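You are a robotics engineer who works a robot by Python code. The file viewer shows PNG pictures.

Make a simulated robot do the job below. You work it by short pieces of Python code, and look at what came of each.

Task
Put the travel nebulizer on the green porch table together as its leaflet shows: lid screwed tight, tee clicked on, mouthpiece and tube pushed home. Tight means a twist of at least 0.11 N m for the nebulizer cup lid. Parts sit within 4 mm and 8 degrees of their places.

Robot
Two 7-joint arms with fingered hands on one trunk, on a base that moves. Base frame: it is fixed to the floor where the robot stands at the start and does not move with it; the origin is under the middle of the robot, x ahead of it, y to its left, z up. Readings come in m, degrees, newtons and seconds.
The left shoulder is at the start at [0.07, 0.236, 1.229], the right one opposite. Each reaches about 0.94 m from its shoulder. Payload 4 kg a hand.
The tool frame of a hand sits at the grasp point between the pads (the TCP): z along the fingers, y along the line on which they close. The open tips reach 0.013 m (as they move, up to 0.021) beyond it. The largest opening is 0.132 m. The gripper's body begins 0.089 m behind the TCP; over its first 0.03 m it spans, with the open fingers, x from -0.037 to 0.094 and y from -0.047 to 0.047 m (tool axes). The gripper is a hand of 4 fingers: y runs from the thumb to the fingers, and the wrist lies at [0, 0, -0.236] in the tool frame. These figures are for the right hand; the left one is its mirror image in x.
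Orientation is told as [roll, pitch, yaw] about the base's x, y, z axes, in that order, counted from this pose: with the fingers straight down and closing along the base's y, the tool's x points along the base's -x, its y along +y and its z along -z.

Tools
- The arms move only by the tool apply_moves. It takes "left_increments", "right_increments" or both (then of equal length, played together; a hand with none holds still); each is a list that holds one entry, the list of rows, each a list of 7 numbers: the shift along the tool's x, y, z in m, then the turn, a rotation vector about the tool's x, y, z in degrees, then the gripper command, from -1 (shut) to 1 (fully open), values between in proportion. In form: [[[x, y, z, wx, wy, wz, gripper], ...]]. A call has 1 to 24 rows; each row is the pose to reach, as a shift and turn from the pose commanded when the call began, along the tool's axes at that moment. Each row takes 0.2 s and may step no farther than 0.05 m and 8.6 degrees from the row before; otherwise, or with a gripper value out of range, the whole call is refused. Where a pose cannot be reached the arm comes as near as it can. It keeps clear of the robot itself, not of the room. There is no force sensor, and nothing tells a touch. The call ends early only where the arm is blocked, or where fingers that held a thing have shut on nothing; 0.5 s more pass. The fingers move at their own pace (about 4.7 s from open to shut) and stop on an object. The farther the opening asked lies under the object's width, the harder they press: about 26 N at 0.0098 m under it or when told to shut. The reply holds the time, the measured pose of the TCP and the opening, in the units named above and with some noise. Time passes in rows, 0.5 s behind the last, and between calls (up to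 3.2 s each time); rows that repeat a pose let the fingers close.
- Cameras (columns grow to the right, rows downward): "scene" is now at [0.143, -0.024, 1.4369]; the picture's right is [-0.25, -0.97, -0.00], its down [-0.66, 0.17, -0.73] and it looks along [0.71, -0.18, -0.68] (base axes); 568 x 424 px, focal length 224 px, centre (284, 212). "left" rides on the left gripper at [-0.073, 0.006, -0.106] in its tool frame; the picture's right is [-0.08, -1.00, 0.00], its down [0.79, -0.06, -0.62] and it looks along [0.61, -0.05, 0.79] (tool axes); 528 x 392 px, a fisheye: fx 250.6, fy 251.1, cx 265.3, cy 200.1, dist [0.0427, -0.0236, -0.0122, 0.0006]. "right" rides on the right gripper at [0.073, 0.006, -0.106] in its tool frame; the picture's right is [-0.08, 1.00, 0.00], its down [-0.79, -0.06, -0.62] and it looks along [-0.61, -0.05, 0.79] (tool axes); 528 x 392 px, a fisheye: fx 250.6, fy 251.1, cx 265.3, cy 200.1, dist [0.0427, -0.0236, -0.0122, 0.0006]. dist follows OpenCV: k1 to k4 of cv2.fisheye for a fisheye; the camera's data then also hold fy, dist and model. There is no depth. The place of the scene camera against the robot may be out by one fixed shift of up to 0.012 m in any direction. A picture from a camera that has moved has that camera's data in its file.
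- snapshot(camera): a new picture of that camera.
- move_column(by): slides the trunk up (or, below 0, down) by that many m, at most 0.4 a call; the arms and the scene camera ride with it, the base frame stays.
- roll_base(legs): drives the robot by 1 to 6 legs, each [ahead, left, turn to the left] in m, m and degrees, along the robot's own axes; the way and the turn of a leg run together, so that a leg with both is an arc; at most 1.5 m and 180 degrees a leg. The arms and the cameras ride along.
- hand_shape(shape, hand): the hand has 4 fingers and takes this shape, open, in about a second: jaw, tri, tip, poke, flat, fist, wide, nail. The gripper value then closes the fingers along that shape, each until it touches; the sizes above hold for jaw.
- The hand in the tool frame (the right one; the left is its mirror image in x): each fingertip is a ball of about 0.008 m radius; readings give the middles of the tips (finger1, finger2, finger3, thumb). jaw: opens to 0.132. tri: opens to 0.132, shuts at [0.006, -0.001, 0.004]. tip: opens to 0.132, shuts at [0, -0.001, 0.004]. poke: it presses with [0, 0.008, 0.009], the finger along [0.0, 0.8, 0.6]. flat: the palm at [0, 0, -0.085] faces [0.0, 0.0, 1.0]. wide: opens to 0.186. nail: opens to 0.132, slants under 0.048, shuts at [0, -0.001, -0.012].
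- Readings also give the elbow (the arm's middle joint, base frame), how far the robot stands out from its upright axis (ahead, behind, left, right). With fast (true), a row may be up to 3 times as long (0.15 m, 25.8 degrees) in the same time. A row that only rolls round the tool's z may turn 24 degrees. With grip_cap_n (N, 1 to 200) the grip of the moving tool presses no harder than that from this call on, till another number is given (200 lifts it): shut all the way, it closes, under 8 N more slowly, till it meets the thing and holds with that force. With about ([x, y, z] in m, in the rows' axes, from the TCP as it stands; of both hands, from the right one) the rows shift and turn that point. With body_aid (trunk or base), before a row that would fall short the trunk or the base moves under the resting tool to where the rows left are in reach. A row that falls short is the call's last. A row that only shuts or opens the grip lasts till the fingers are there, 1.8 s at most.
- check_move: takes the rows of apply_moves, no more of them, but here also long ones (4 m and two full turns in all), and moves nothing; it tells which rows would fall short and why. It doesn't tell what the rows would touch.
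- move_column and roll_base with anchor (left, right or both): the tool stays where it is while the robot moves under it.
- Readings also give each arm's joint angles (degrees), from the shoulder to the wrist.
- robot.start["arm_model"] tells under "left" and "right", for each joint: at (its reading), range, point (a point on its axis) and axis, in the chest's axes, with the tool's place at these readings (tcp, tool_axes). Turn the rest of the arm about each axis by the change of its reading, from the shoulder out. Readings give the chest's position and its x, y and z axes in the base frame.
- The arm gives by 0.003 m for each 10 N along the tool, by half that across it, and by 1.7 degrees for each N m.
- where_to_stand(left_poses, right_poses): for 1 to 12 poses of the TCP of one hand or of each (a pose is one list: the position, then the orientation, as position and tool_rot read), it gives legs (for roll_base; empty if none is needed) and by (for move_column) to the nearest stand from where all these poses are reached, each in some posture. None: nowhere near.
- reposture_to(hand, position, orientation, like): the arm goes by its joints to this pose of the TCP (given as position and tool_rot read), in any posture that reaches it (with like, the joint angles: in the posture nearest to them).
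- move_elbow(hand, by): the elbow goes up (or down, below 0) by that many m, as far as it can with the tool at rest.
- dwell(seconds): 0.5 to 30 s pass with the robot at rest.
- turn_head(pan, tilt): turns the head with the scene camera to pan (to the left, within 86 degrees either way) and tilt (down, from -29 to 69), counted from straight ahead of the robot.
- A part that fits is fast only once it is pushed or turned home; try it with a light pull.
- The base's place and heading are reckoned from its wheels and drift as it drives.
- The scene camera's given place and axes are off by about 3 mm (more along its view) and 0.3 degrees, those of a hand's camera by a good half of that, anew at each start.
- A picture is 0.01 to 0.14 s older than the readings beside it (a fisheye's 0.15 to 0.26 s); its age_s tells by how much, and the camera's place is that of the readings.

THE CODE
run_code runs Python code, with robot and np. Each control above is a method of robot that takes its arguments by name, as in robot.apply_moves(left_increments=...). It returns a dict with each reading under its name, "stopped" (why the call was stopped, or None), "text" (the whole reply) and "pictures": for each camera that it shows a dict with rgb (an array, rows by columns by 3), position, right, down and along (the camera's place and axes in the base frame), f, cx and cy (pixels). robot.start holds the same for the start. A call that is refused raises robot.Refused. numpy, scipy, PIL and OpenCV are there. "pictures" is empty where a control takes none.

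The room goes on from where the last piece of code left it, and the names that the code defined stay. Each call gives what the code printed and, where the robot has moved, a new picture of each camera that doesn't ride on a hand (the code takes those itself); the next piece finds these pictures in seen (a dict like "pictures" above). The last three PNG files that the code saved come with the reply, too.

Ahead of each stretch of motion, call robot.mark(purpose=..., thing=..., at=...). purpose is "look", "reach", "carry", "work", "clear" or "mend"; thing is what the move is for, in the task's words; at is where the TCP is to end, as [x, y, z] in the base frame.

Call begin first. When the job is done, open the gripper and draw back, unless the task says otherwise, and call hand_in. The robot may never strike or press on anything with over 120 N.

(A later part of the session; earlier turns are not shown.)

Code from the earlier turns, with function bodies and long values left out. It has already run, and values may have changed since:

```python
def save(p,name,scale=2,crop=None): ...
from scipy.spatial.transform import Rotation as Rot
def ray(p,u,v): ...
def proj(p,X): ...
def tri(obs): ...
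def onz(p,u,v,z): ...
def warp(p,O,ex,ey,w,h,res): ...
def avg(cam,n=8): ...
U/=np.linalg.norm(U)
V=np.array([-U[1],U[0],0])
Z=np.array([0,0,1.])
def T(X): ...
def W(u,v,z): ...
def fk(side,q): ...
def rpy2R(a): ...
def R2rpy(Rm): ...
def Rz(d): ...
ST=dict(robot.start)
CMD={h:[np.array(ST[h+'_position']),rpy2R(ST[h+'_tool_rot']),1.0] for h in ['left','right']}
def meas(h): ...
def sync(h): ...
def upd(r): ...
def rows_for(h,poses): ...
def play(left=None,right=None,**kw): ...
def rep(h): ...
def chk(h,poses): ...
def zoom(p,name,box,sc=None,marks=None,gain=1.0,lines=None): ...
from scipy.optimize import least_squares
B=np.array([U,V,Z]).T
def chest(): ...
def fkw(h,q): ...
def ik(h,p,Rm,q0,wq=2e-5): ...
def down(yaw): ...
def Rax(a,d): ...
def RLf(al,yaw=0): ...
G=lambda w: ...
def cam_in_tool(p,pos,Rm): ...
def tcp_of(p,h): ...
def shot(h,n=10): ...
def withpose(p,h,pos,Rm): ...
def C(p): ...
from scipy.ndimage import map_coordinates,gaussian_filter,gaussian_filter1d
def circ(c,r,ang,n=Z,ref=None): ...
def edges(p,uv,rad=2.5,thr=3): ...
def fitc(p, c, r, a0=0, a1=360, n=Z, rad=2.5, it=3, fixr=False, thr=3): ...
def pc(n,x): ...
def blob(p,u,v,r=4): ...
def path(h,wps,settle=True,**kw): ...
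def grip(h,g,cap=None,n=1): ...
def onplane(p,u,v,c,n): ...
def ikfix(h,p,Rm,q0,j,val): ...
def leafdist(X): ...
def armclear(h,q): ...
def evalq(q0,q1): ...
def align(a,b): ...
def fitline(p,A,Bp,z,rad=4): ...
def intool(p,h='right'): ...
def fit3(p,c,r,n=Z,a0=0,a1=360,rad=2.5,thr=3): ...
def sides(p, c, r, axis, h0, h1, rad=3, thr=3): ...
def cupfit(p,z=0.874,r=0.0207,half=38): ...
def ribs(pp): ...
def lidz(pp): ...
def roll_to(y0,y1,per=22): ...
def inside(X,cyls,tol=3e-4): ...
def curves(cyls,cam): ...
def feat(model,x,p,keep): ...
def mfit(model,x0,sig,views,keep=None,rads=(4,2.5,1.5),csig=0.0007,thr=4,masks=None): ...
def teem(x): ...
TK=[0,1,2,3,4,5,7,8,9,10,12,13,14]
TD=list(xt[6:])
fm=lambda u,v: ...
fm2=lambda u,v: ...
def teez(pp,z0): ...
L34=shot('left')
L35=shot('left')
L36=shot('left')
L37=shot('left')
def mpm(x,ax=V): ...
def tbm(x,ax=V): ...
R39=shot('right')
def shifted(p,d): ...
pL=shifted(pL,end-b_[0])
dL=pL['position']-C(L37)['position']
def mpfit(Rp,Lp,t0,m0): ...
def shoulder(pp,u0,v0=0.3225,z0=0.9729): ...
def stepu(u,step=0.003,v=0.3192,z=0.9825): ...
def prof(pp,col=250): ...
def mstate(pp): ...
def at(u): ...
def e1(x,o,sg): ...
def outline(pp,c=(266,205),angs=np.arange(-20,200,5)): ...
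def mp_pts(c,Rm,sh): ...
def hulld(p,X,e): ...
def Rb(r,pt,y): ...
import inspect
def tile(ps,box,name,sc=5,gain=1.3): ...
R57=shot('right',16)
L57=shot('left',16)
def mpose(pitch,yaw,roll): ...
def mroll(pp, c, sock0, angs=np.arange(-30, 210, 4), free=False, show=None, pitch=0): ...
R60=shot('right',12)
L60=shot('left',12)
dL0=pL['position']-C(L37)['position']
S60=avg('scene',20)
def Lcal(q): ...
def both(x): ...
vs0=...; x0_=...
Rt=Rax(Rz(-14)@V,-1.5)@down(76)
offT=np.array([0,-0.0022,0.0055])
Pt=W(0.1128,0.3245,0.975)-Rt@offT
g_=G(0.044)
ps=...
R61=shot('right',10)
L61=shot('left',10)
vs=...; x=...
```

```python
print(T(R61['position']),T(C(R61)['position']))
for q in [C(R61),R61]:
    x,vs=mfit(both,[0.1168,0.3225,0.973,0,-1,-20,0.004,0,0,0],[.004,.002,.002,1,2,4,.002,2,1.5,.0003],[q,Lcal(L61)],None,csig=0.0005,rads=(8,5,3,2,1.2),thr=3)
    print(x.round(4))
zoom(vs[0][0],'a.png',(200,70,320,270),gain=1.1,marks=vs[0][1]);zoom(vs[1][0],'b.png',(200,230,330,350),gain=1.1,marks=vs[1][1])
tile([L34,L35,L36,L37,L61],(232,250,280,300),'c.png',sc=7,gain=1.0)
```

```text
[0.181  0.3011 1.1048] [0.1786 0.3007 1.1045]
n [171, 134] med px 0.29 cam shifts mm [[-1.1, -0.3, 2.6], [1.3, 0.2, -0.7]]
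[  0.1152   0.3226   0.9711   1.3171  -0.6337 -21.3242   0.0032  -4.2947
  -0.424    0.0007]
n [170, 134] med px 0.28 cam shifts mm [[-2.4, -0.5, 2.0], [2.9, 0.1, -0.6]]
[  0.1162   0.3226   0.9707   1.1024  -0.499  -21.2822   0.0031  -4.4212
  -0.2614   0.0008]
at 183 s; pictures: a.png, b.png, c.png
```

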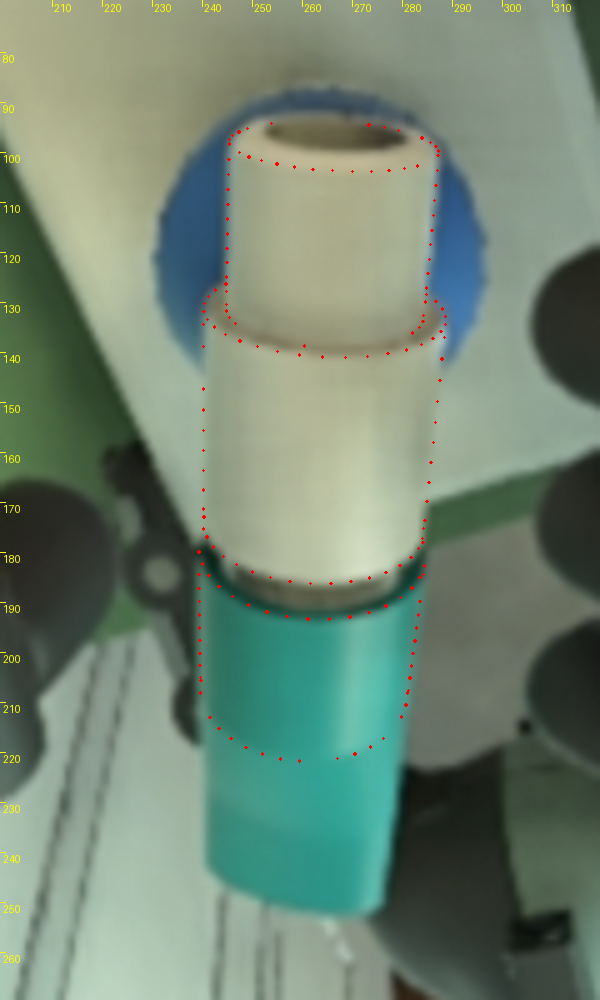

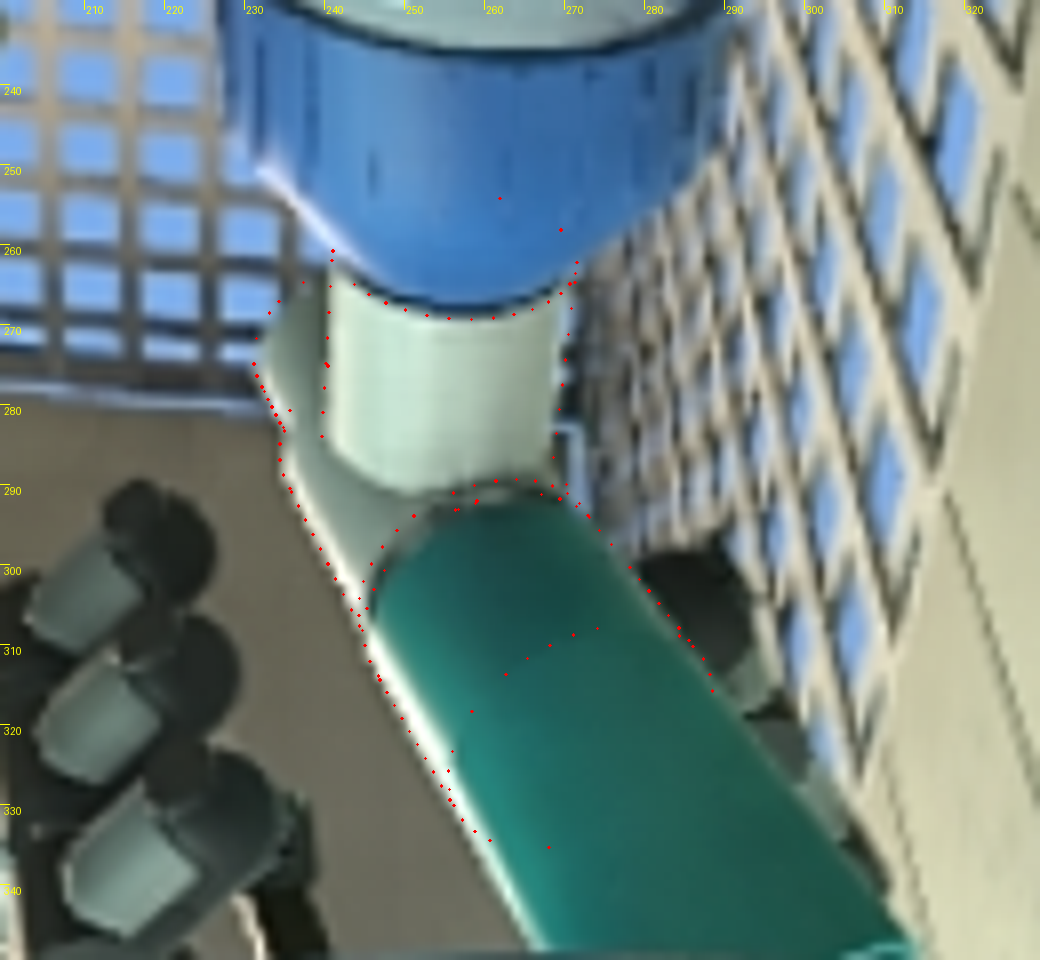

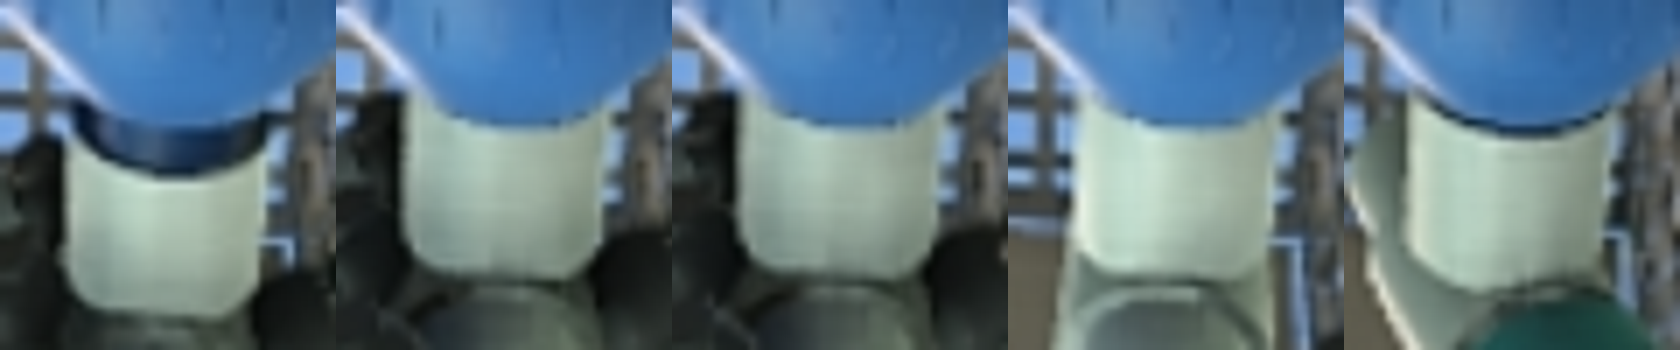

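```python
def tipsW(q,d=np.zeros(3)): return q['cmd'][0]+d+q['tips']@q['cmd'][1].T
def ballm(p,Xs,r=0.008):
    out=[]
    for X in Xs:
        n=X-p['position'];n/=np.linalg.norm(n);out.append(circ(X,r,np.arange(0,360,15),n))
    return np.vstack(out)
print(R61['tips'])
zoom(Lcal(L61),'a.png',(200,270,310,350),gain=1.6,marks=ballm(Lcal(L61),tipsW(R61)))
zoom(Lcal(L57),'b.png',(190,270,310,350),gain=1.6,marks=ballm(Lcal(L57),tipsW(R57)))
zoom(C(R61),'c.png',(170,100,360,250),gain=1.6,marks=ballm(C(R61),tipsW(R61)))
```

```text
[[ 0.0228  0.0289  0.0046]
 [ 0.0004  0.0297  0.0061]
 [-0.0236  0.0292  0.0047]
 [ 0.0004 -0.0308  0.0039]]
at 183 s; pictures: a.png, b.png, c.png
```

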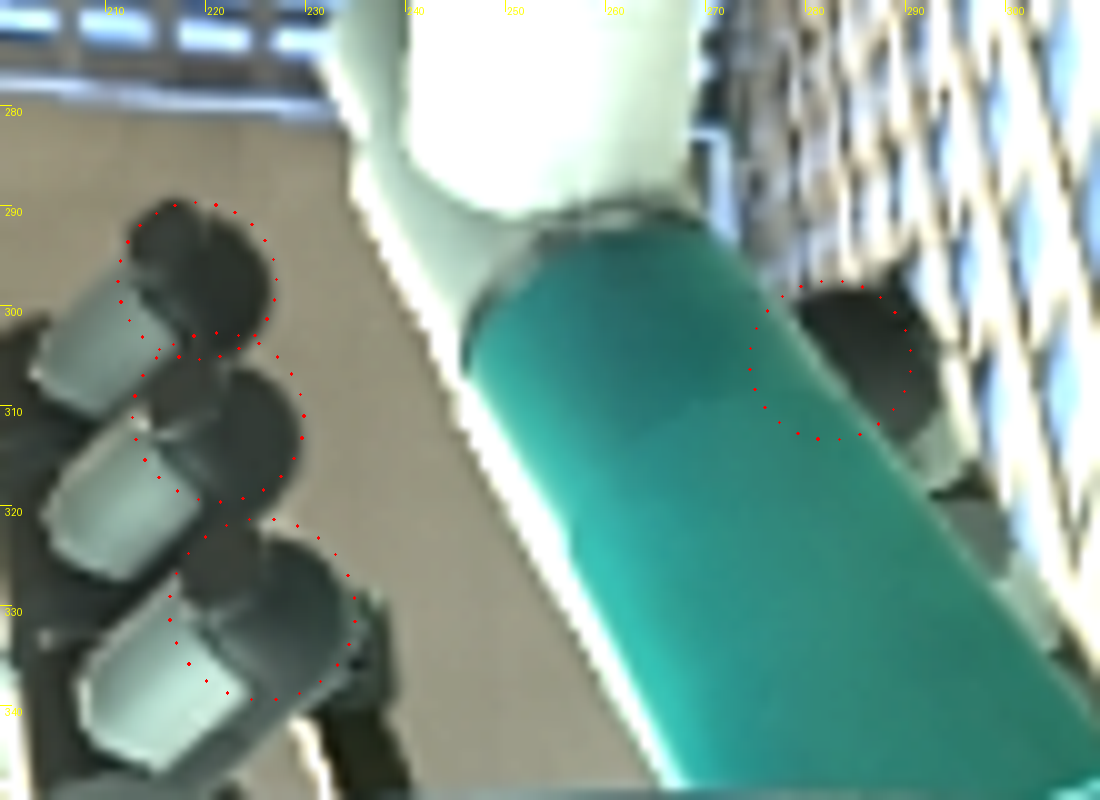

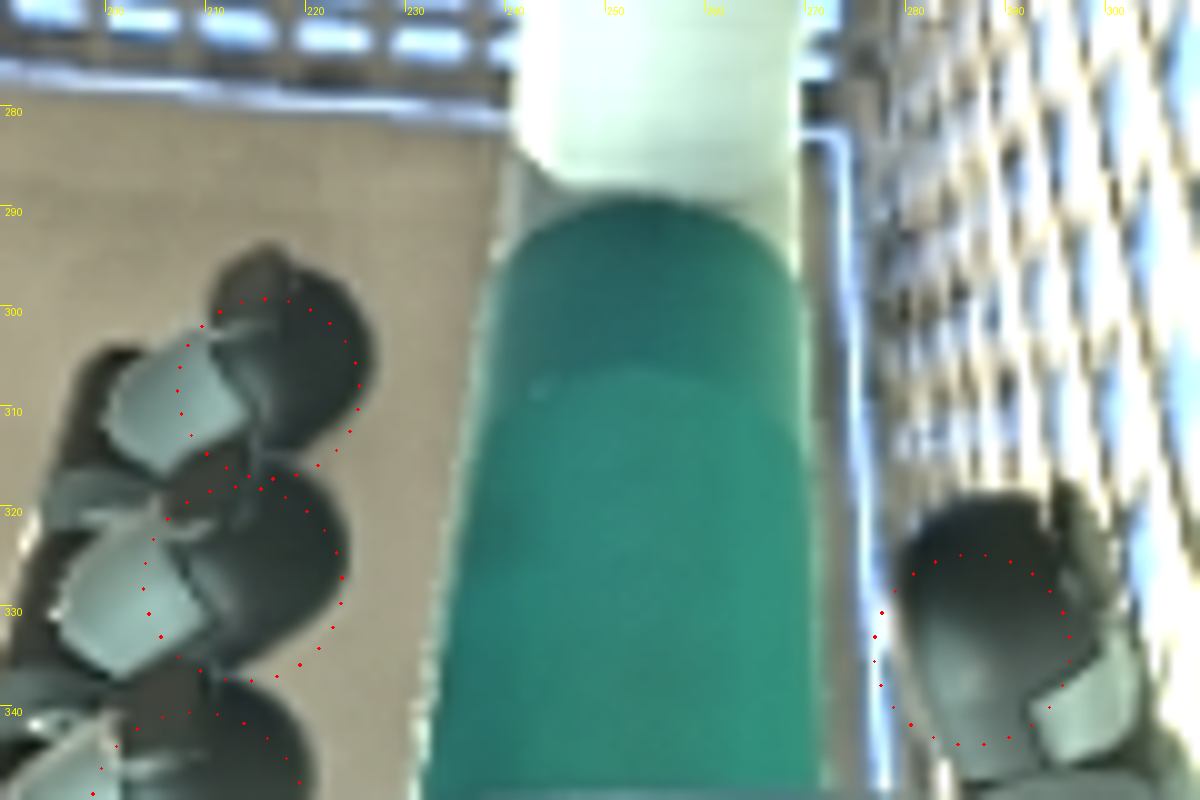

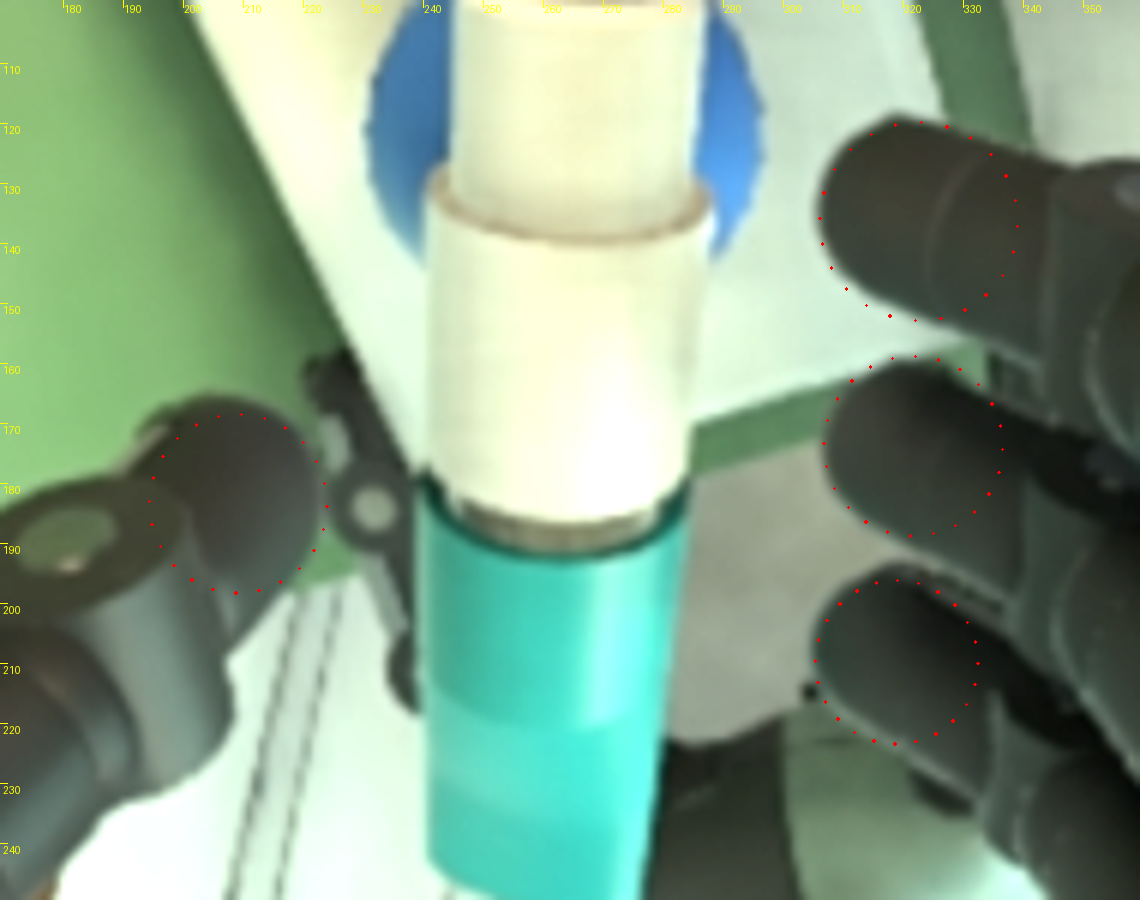

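```python
Rt=down(69)
Pt=W(0.1145,0.3228,0.9728)-Rt@offT
robot.mark(purpose='mend',thing='tee',at=list(map(float,Pt)))
play(right=path('right',[(Pt,Rt,G(0.038))],step=0.008))
R62=shot('right',10);L62=shot('left',10)
x,vs=mfit(both,[0.1155,0.3226,0.971,0,-0.5,-21.3,0.0032,-4,0,0.0005],[.004,.002,.004,1,2,4,.002,2,1.5,.0003],[C(R62)],None,csig=1e-5,rads=(6,3,2,1.2),thr=3);print(x.round(4))
zoom(vs[0][0],'a.png',(180,70,340,270),gain=1.1,marks=np.vstack([vs[0][1],ballm(C(R62),tipsW(R62))]))
zoom(Lcal(L62),'b.png',(200,255,310,350),gain=1.4,marks=ballm(Lcal(L62),tipsW(R62)))
```

```text
right t 184.5 T [0.1122 0.3217 0.9771] err mm [-1.5  1.  -1.2] rot err [-0.13  0.06 -0.13] w 0.0377 q [101.9, 6.1, -117.5, 66.5, -70.3, 21.0, -7.7] elbow [0.2998 0.1102 1.3666]
right cmd [0.1137 0.3207 0.9783] cam-cmd [-0.6  0.6 -0.1] [-0.11 -0.   -0.13] read-cmd [-1.5  1.  -1.2]
left cmd [0.056  0.3217 0.858 ] cam-cmd [-1.6 -1.   3.9] [-0.56 -0.16  0.14] read-cmd [-1.8 -1.   4. ]
n [173] med px 0.28 cam shifts mm [[0.0, -0.0, -0.0]]
[  0.1147   0.3233   0.975   -0.4526  -0.49   -22.1659   0.0018   6.5514
   2.3968  -0.0004]
at 185 s; pictures: scene, a.png, b.png
```

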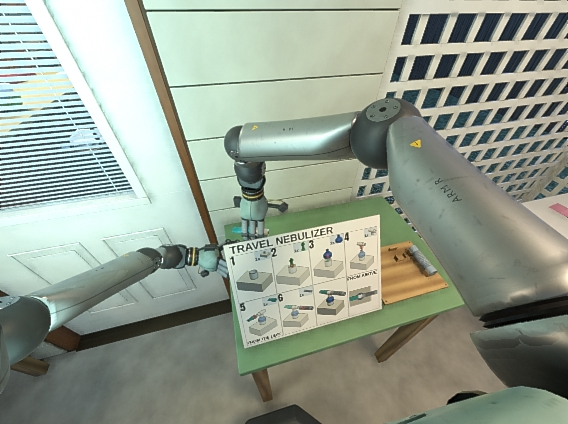

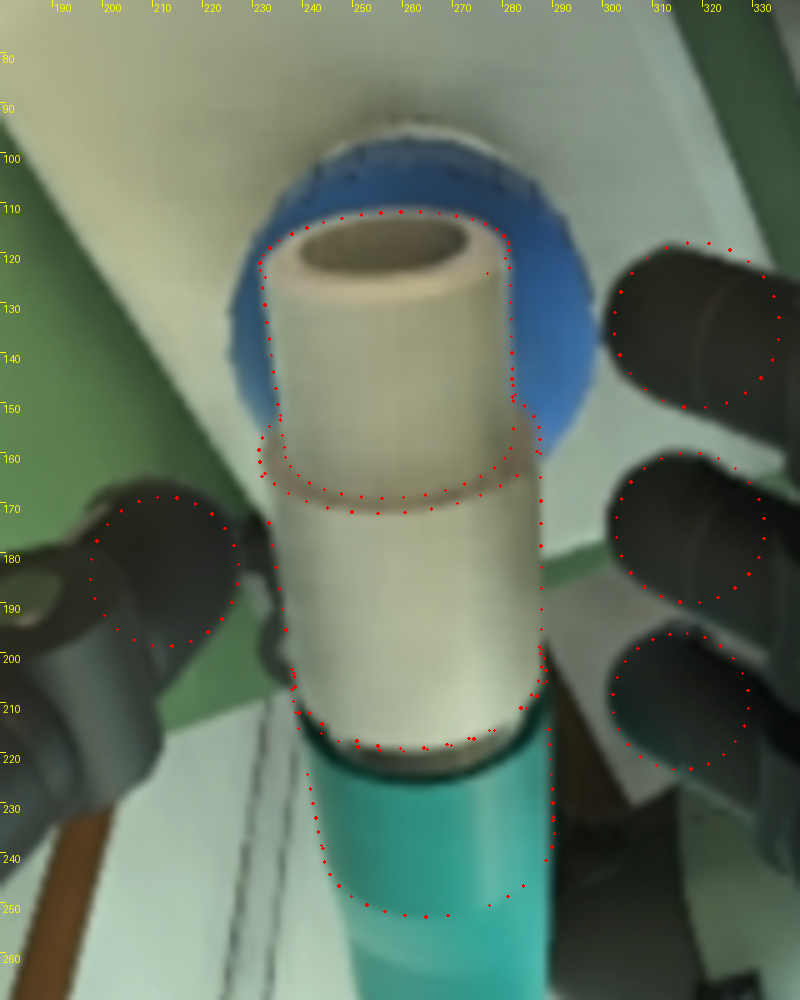

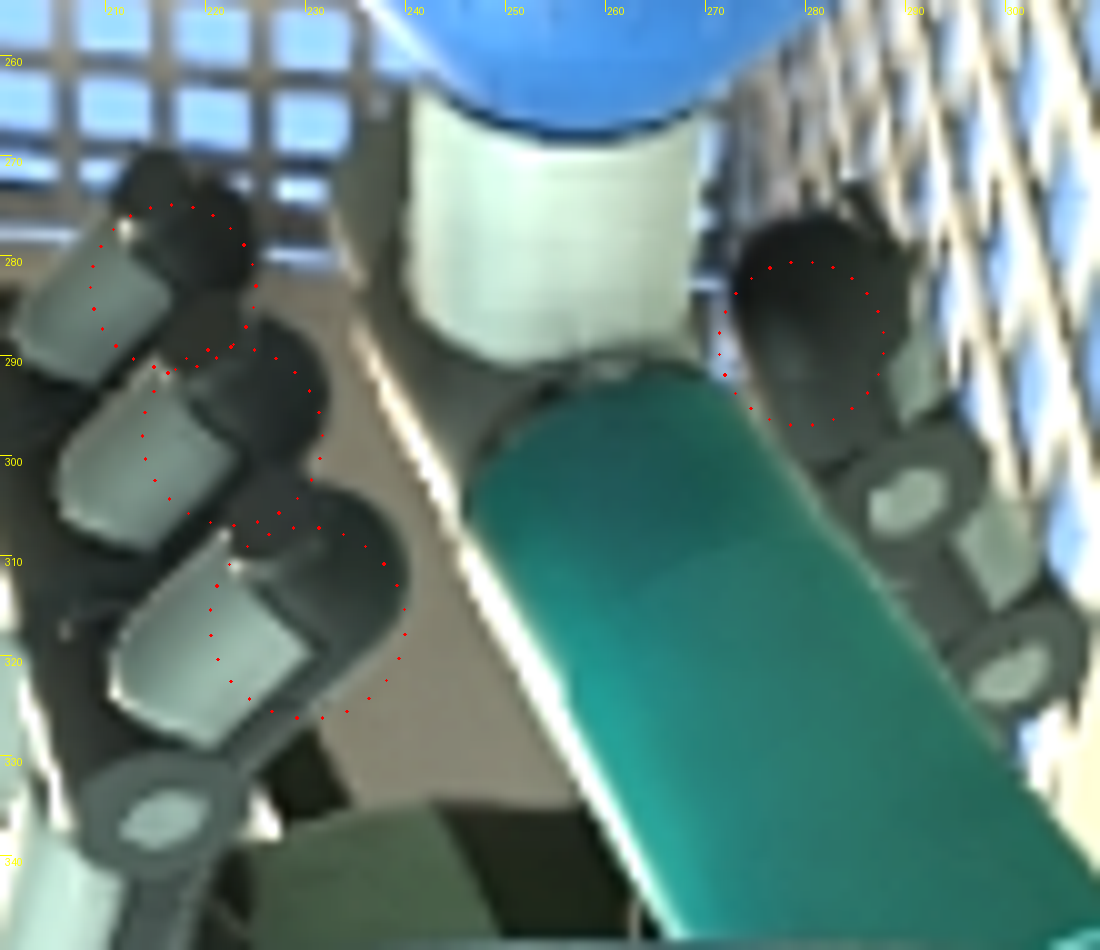

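```python
print(proj(Lcal(L62),W(0.1139,0.3224,0.9718)))
Rt=down(68.5);Pt=W(0.1133,0.3211,0.9815)
robot.mark(purpose='mend',thing='tee',at=list(map(float,Pt)))
play(right=[(Pt,Rt,G(0.033)),(Pt,Rt,-1)],grip_cap_n=22)
R63=shot('right',10);L63=shot('left',10);print(ST['right_fingertips'])
x,vs=mfit(both,[0.1147,0.3233,0.975,0,-0.5,-21.3,0.003,0,0,0.0],[.004,.002,.004,1,2,4,.002,1,1.5,.0003],[C(R63)],None,csig=1e-5,rads=(6,3,2,1.2),thr=3);print(x.round(4))
zoom(vs[0][0],'a.png',(180,70,340,290),gain=1.1,marks=np.vstack([vs[0][1],ballm(C(R63),tipsW(R63))]))
zoom(Lcal(L63),'b.png',(200,255,310,350),gain=1.4,marks=ballm(Lcal(L63),tipsW(R63)))
```

```text
[253.4881 292.333 ]
right t 187.1 T [0.1118 0.3202 0.9803] err mm [-1.5 -0.9 -1.2] rot err [-0.25  0.13 -0.13] w 0.0225 q [102.1, 6.1, -117.3, 66.5, -70.7, 21.2, -7.4] elbow [0.2994 0.1095 1.3677]
right cmd [0.1133 0.3211 0.9815] cam-cmd [ 0.4 -0.7 -0.9] [-0.29 -0.16 -0.17] read-cmd [-1.5 -0.9 -1.2]
left cmd [0.056  0.3217 0.858 ] cam-cmd [-1.6 -1.   3.8] [-0.55 -0.17  0.14] read-cmd [-1.8 -1.   4. ]
[[0.0218, 0.0157, 0.0049], [0.0003, 0.0178, 0.0047], [-0.0224, 0.018, 0.006], [0.0, -0.0214, 0.0029]]
n [175] med px 0.34 cam shifts mm [[0.0, -0.0, -0.0]]
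[  0.1141   0.3234   0.9769   0.4448  -1.3432 -21.6737   0.002    7.4366
   1.171   -0.0003]
at 187 s; pictures: scene, a.png, b.png
```

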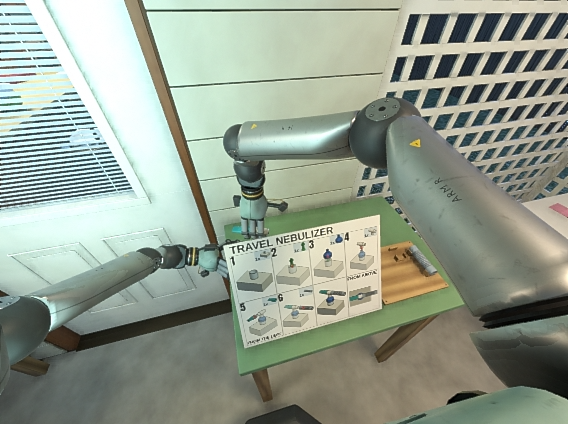

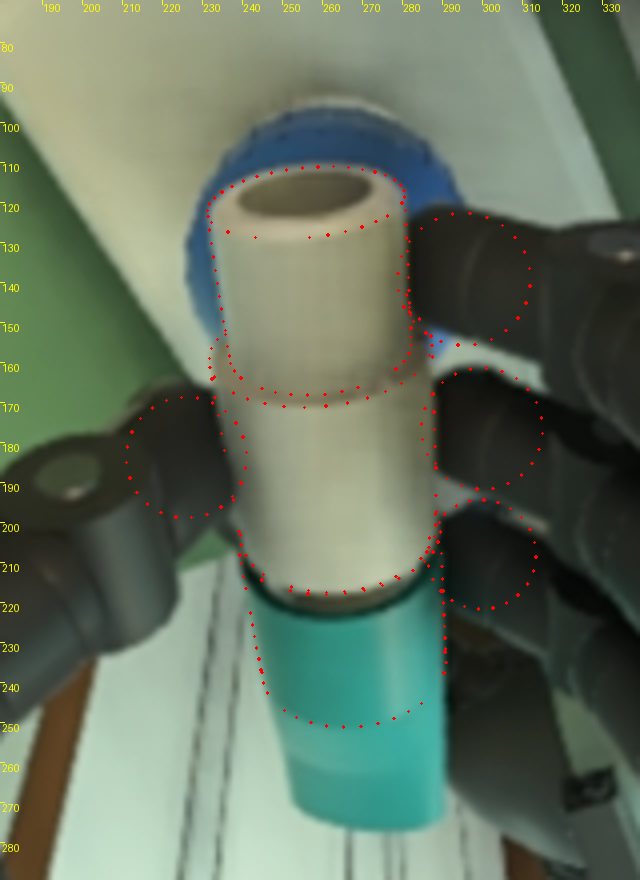

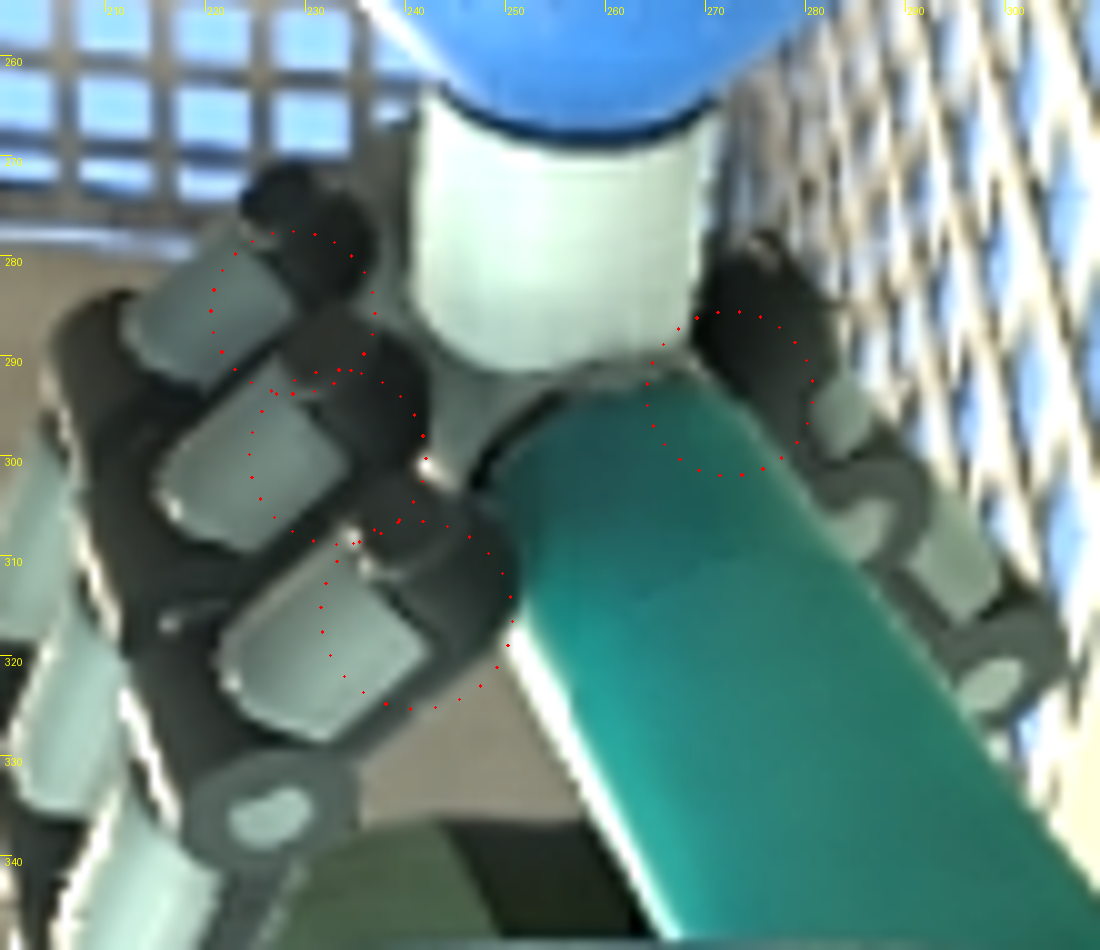

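```python
offT=np.array([-0.0001,-0.002,0.0046])
def teeat(yaw,z,c=(0.1130,0.3226)):
    R=down(yaw);return (W(c[0],c[1],z)-R@offT,R,-1)
w=np.array([.3,.7,1,1,1,1,1,1,1,1,.7,.3,.03]);ys=68.5+(-88.7-68.5)*np.cumsum(w)/w.sum()
ps=[teeat(y,0.9775) for y in ys]
print(np.diff(np.r_[68.5,ys]).round(1))
chk('right',ps)
robot.mark(purpose='mend',thing='tee',at=list(map(float,ps[-1][0])))
play(right=ps)
R64=shot('right',10);L64=shot('left',10)
x,vs=mfit(both,[0.113,0.3226,0.9775,0,0,-178.9,0.003,0,0,0.0],[.004,.002,.004,1,2,4,.002,1,1.5,.0003],[C(R64)],None,csig=1e-5,rads=(6,3,2,1.2),thr=3);print(x.round(4))
zoom(R64,'r.png',(0,0,528,392),sc=2)
zoom(Lcal(L64),'b.png',(200,255,310,350),gain=1.2,marks=ballm(Lcal(L64),tipsW(R64)))
```

```text
[ -4.7 -11.  -15.7 -15.7 -15.7 -15.7 -15.7 -15.7 -15.7 -15.7 -11.   -4.7
  -0.5]
every row is in reach
right fingertips at the last pose, as now bent (base frame): [[0.698, 0.026, 0.977], [0.715, 0.011, 0.977], [0.73, -0.007, 0.977], [0.686, -0.015, 0.979]]
right t 189.9 T [0.1147 0.3249 0.9808] err mm [ 1.8  0.3 -1.3] rot err [ 0.02  0.28 -0.03] w 0.022 q [99.9, 6.6, -113.3, 64.2, -73.9, 18.5, 146.9] elbow [0.3041 0.1117 1.3603]
right cmd [0.1129 0.3246 0.9821] cam-cmd [ 1.4  1.  -0.9] [-0.17  0.2   0.03] read-cmd [ 1.8  0.3 -1.3]
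left cmd [0.056  0.3217 0.858 ] cam-cmd [-1.6 -1.   3.9] [-0.57 -0.14  0.14] read-cmd [-1.7 -1.1  4. ]
n [172] med px 0.31 cam shifts mm [[-0.0, 0.0, 0.0]]
[   0.1137    0.3221    0.9769    0.8739   -0.6676 -178.8265    0.0022
   -7.1889   -1.6422   -0.0007]
at 190 s; pictures: scene, r.png, b.png
```

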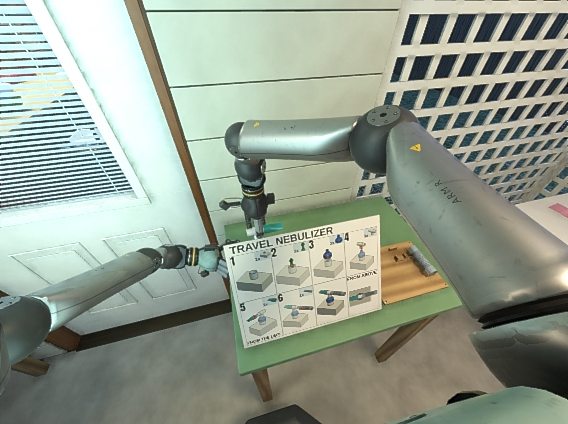

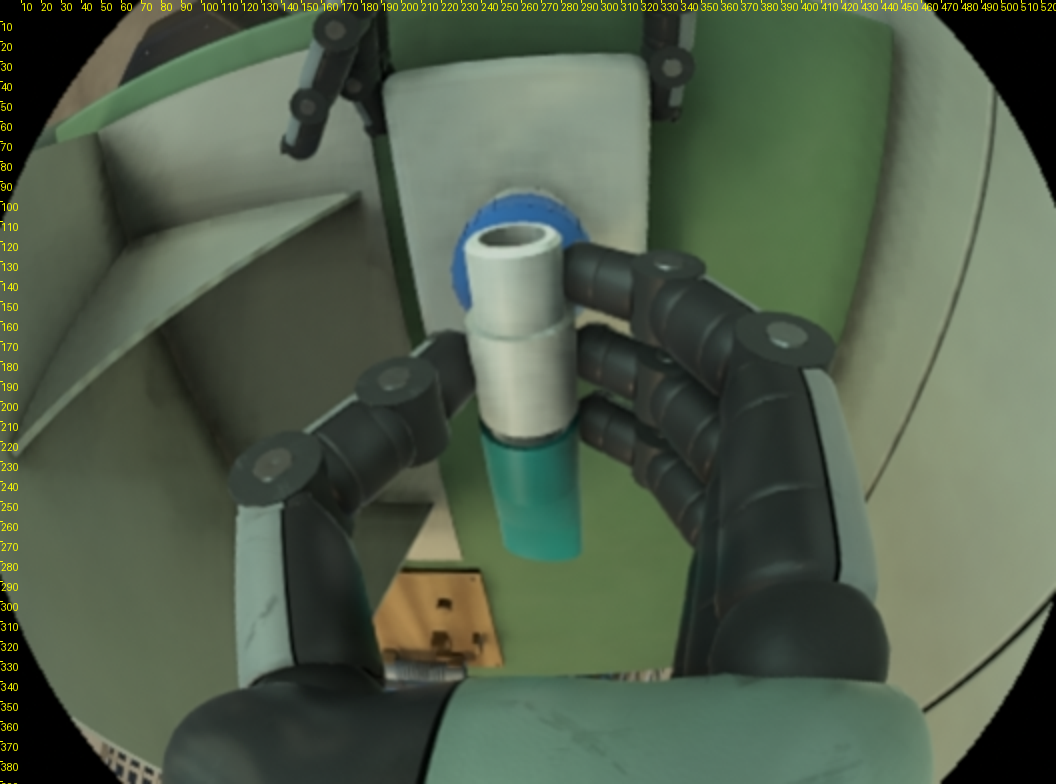

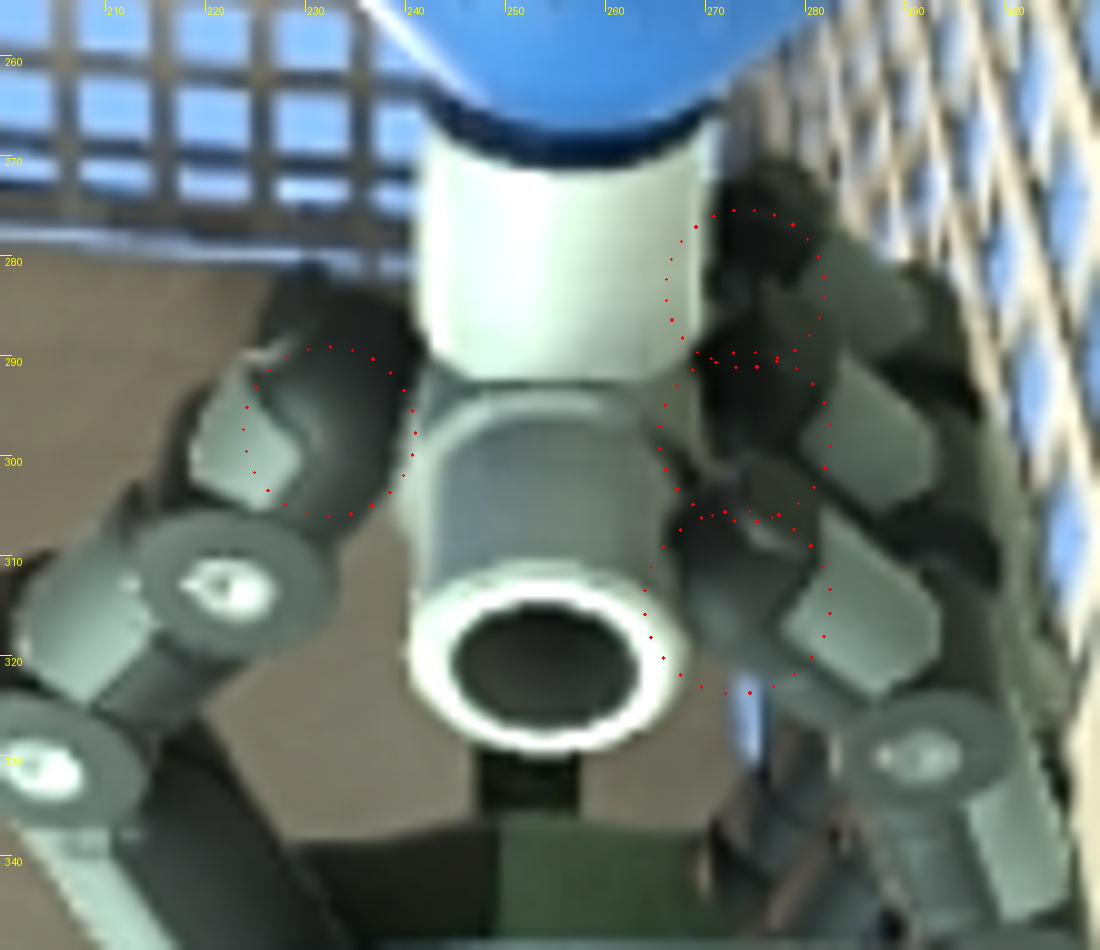

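```python
def edge(x,o,sg):
    d=sg*gaussian_filter1d(np.interp(np.arange(0,len(x)-1,.05),np.arange(len(x)),x),12,order=1);return round(o+d.argmax()*.05,2)
def tgap(q):
    a=q['rgb'].astype(float)
    return 'stem edge',edge(a[262:280,254:261,0].mean(1),262,1),'bar edge',edge(a[280:298,247:259,1].mean(1),280,-1)
for nm in ['L35','L36','L37','L61','L64']: print(nm,tgap(globals()[nm]))
zs=[0.9745,0.9725,0.9705]
robot.mark(purpose='work',thing='tee',at=list(map(float,teeat(-88.7,0.9675)[0])))
Ls=[]
for z in zs:
    play(right=[teeat(-88.7,z,(0.1125,0.3222))]);q=shot('left',6);shot('right',4);Ls.append(q);print(z,tgap(q))
tile(Ls,(225,255,290,335),'a.png',sc=7,gain=1.0)
```

```text
L35 ('stem edge', np.float64(267.8), 'bar edge', np.float64(288.35))
L36 ('stem edge', np.float64(267.8), 'bar edge', np.float64(288.2))
L37 ('stem edge', np.float64(267.85), 'bar edge', np.float64(288.55))
L61 ('stem edge', np.float64(269.3), 'bar edge', np.float64(290.35))
L64 ('stem edge', np.float64(271.6), 'bar edge', np.float64(292.3))
right t 190.4 T [0.1131 0.3242 0.9794] err mm [0.7 0.  0.3] rot err [-0.05  0.22 -0.03] w 0.0221 q [99.7, 6.4, -113.3, 64.0, -73.9, 18.4, 146.8] elbow [0.3037 0.1114 1.3555]
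left cmd [0.056  0.3217 0.858 ] cam-cmd [-1.6 -1.   3.9] [-0.56 -0.13  0.14] read-cmd [-1.7 -1.1  4.1]
right cmd [0.1124 0.3242 0.9791] cam-cmd [ 1.7  2.1 -0.2] [-0.29  0.04 -0.04] read-cmd [0.7 0.  0.3]
0.9745 ('stem edge', np.float64(271.3), 'bar edge', np.float64(291.4))
right t 190.9 T [0.1131 0.3242 0.9789] err mm [0.7 0.  1.8] rot err [-0.05  0.22 -0.03] w 0.0221 q [99.6, 6.4, -113.4, 63.9, -73.8, 18.3, 146.8] elbow [0.3037 0.1114 1.3555]
left cmd [0.056  0.3217 0.858 ] cam-cmd [-1.6 -1.1  3.9] [-0.56 -0.13  0.14] read-cmd [-1.7 -1.1  4.1]
right cmd [0.1124 0.3242 0.9771] cam-cmd [1.6 2.  1.3] [-0.26  0.02 -0.06] read-cmd [0.7 0.  1.8]
0.9725 ('stem edge', np.float64(269.3), 'bar edge', np.float64(289.95))
right t 191.4 T [0.113  0.3243 0.9782] err mm [0.7 0.1 3.1] rot err [-0.05  0.22 -0.03] w 0.0227 q [99.4, 6.4, -113.4, 63.8, -73.8, 18.2, 146.8] elbow [0.3033 0.1133 1.3537]
left cmd [0.056  0.3217 0.858 ] cam-cmd [-1.5 -1.1  3.9] [-0.55 -0.12  0.15] read-cmd [-1.7 -1.2  4.1]
right cmd [0.1124 0.3242 0.9751] cam-cmd [0.7 0.7 1. ] [-0.2   0.04 -0.04] read-cmd [0.7 0.1 3.1]
0.9705 ('stem edge', np.float64(268.95), 'bar edge', np.float64(289.1))
at 191 s; pictures: scene, a.png
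```

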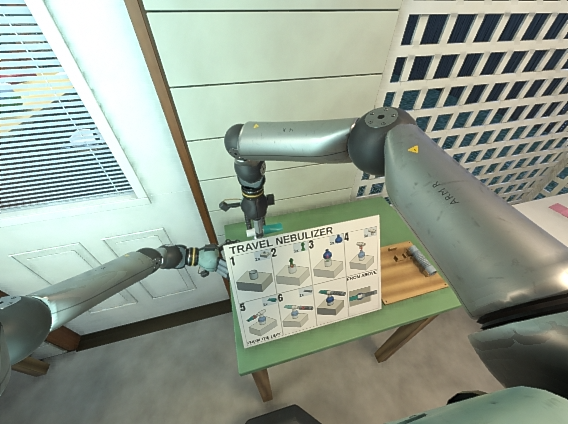

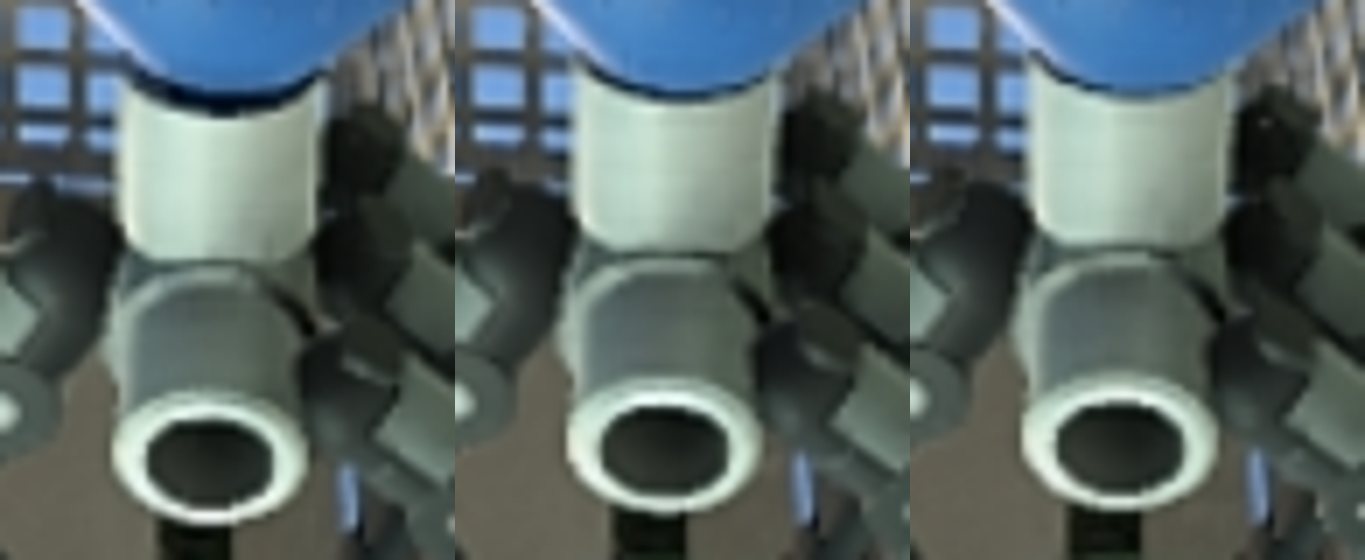

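```python
Ls=[]
play(right=[teeat(-88.7,0.968,(0.1125,0.3222)),teeat(-88.7,0.9672,(0.1125,0.3222))]);q=shot('left',6);shot('right',4);Ls.append(q);print(tgap(q))
tile([L37]+Ls,(225,255,290,335),'a.png',sc=7,gain=1.0)
```

```text
right t 192.0 T [0.1143 0.3239 0.977 ] err mm [ 2.  -0.3  5.2] rot err [ 0.09  0.21 -0.03] w 0.0226 q [99.3, 6.5, -113.3, 63.8, -73.6, 18.0, 146.8] elbow [0.3014 0.1139 1.3564]
left cmd [0.056  0.3217 0.858 ] cam-cmd [-1.6 -1.1  3.9] [-0.55 -0.13  0.14] read-cmd [-1.7 -1.3  4.1]
right cmd [0.1124 0.3242 0.9718] cam-cmd [0.8 0.5 3.8] [-0.1   0.12 -0.05] read-cmd [ 2.  -0.3  5.2]
('stem edge', np.float64(267.65), 'bar edge', np.float64(288.0))
at 192 s; pictures: scene, a.png
```

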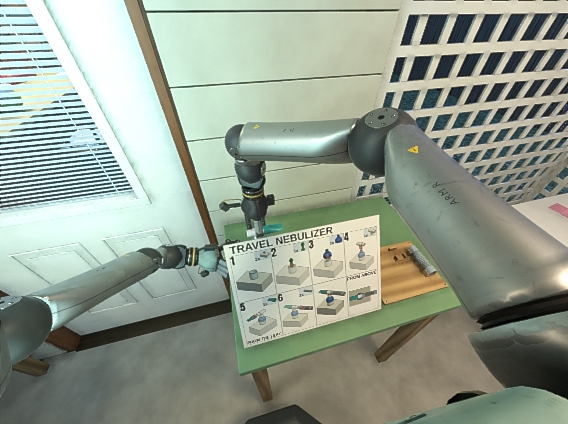

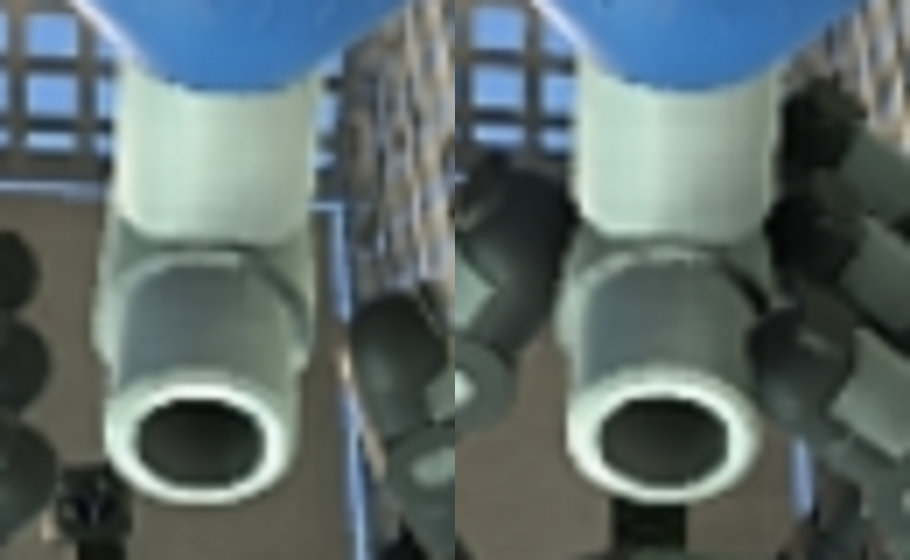

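```python
tp=teeat(-88.7,0.9765,(0.1125,0.3222))
robot.mark(purpose='work',thing='tee',at=list(map(float,tp[0])))
play(right=[teeat(-88.7,0.974,(0.1125,0.3222)),teeat(-88.7,0.9762,(0.1125,0.3222)),tp]);L65=shot('left',8);R65=shot('right',8);print(tgap(L65))
x,vs=mfit(both,[0.113,0.3226,0.976,0,0,-178.9,0.003,0,0,0.0],[.004,.002,.004,1,2,4,.002,1,1.5,.0003],[C(R65)],None,csig=1e-5,rads=(6,3,2,1.2),thr=3);print(x.round(4))
tile([L37,L65],(225,255,290,335),'a.png',sc=7,gain=1.0)
zoom(R65,'r.png',(210,90,320,290),gain=1.2)
```

```text
right t 192.6 T [0.113  0.3241 0.978 ] err mm [ 0.6 -0.1 -3.1] rot err [-0.12  0.29 -0.03] w 0.0222 q [99.5, 6.7, -113.0, 64.3, -74.0, 18.0, 146.9] elbow [0.3058 0.1101 1.3566]
left cmd [0.056  0.3217 0.858 ] cam-cmd [-1.5 -1.   3.8] [-0.57 -0.18  0.13] read-cmd [-1.7 -1.1  4. ]
right cmd [0.1124 0.3242 0.9811] cam-cmd [ 2.2  1.1 -3.4] [-0.28  0.07 -0.06] read-cmd [ 0.6 -0.1 -3.1]
('stem edge', np.float64(267.7), 'bar edge', np.float64(287.95))
n [165] med px 0.28 cam shifts mm [[-0.0, 0.0, 0.0]]
[   0.1135    0.3212    0.976     0.9831   -0.8162 -178.9587    0.0017
   -6.5057   -1.4585   -0.0004]
at 193 s; pictures: scene, a.png, r.png
```

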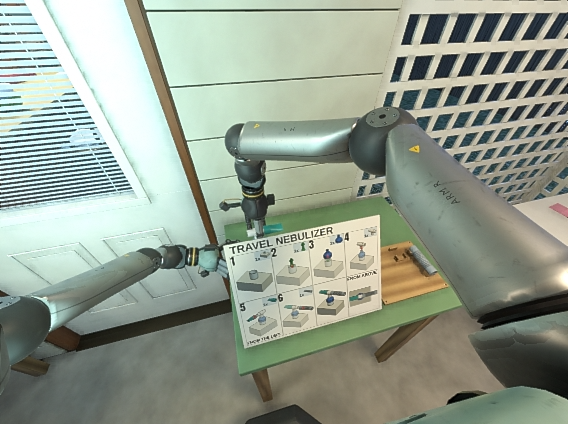

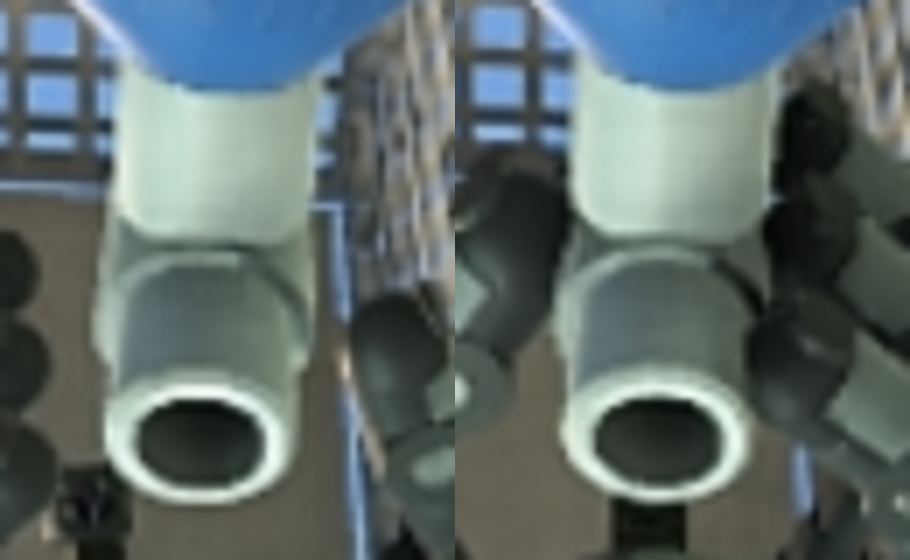

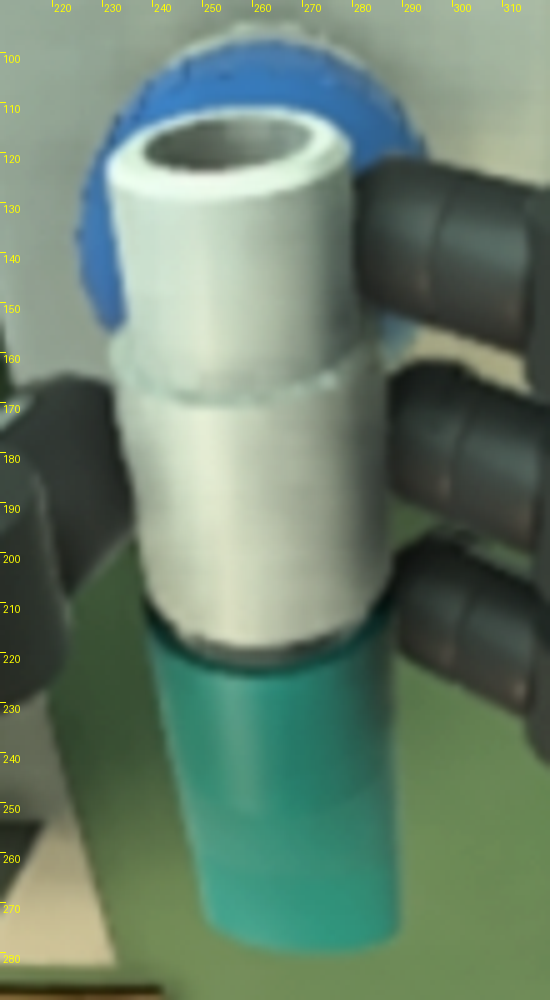

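```python
def mroll2(pp,c,sock,pitch,angs=np.arange(-10,190,4),rr0=4,show=None,yaw0=0):
    p=withpose(pp,'right',W(0.07,0.32,0.98),down(90));s0=W(*(np.array(sock)+[0.07,0.32,0.98]))
    a=pp['rgb'].astype(float);g=a[...,2]-a[...,0];e=[]
    for t in np.radians(angs):
        rr=np.arange(rr0,34,.1);x=c[0]+rr*np.cos(t);y=c[1]+rr*np.sin(t);d=gaussian_filter1d(map_coordinates(g,[y,x],order=1),6,order=1);i=d.argmin();e.append((x[i],y[i]))
    e=np.array(e);best=None
    for r0 in (-25,0,25):
        def f(y): return np.r_[hulld(p,mp_pts(s0,mpose(pitch,y[0],y[1]),(y[2],y[3],y[4],2.4)),e)/0.3,(y[2]-0.061)/0.003,(y[3]-0.0143)/0.0002,(y[4]-0.008)/0.0003]
        s=least_squares(f,[yaw0,r0,0.061,0.0143,0.008],x_scale=[1,1,.001,.001,.001],loss='soft_l1')
        if best is None or s.cost<best.cost: best=s
    s=best;print('yaw,roll,L,a,b',s.x.round(4),round(s.cost,1))
    if show: zoom(p,show,(c[0]-40,c[1]-45,c[0]+40,c[1]+30),gain=1.3,marks=mp_pts(s0,mpose(pitch,s.x[0],s.x[1]),(*s.x[2:],2.4)))
    return s.x
mroll2(R65,(270,262),(-0.0011-0.0143-0.0025,0.003,-0.0051),-2,show='a.png')
mroll2(R39,(263,206),(0.0321,0.0039,-0.0074),0)
mroll2(R57,(266,207),(0.027,0.0032,-0.0111),-3.5)
q=C(R61);s=(W(0.1163,0.3229,0.9685)-Rz(-21.3)@U*0.0175-R61['cmd'][0])@R61['cmd'][1]
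mroll2(R61,(259,236),s*[1,-1,-1],-1,show='b.png',yaw0=-7)
```

```text
yaw,roll,L,a,b [-0.4965 -8.8068  0.0668  0.015   0.0079] 7.5
yaw,roll,L,a,b [ 0.0033 -0.1627  0.0601  0.0143  0.008 ] 5.6
yaw,roll,L,a,b [0.5824 6.6361 0.0624 0.0148 0.0081] 5.4
yaw,roll,L,a,b [ -7.2829 -17.5583   0.0624   0.0147   0.0079] 6.5
at 193 s; pictures: a.png, b.png
```

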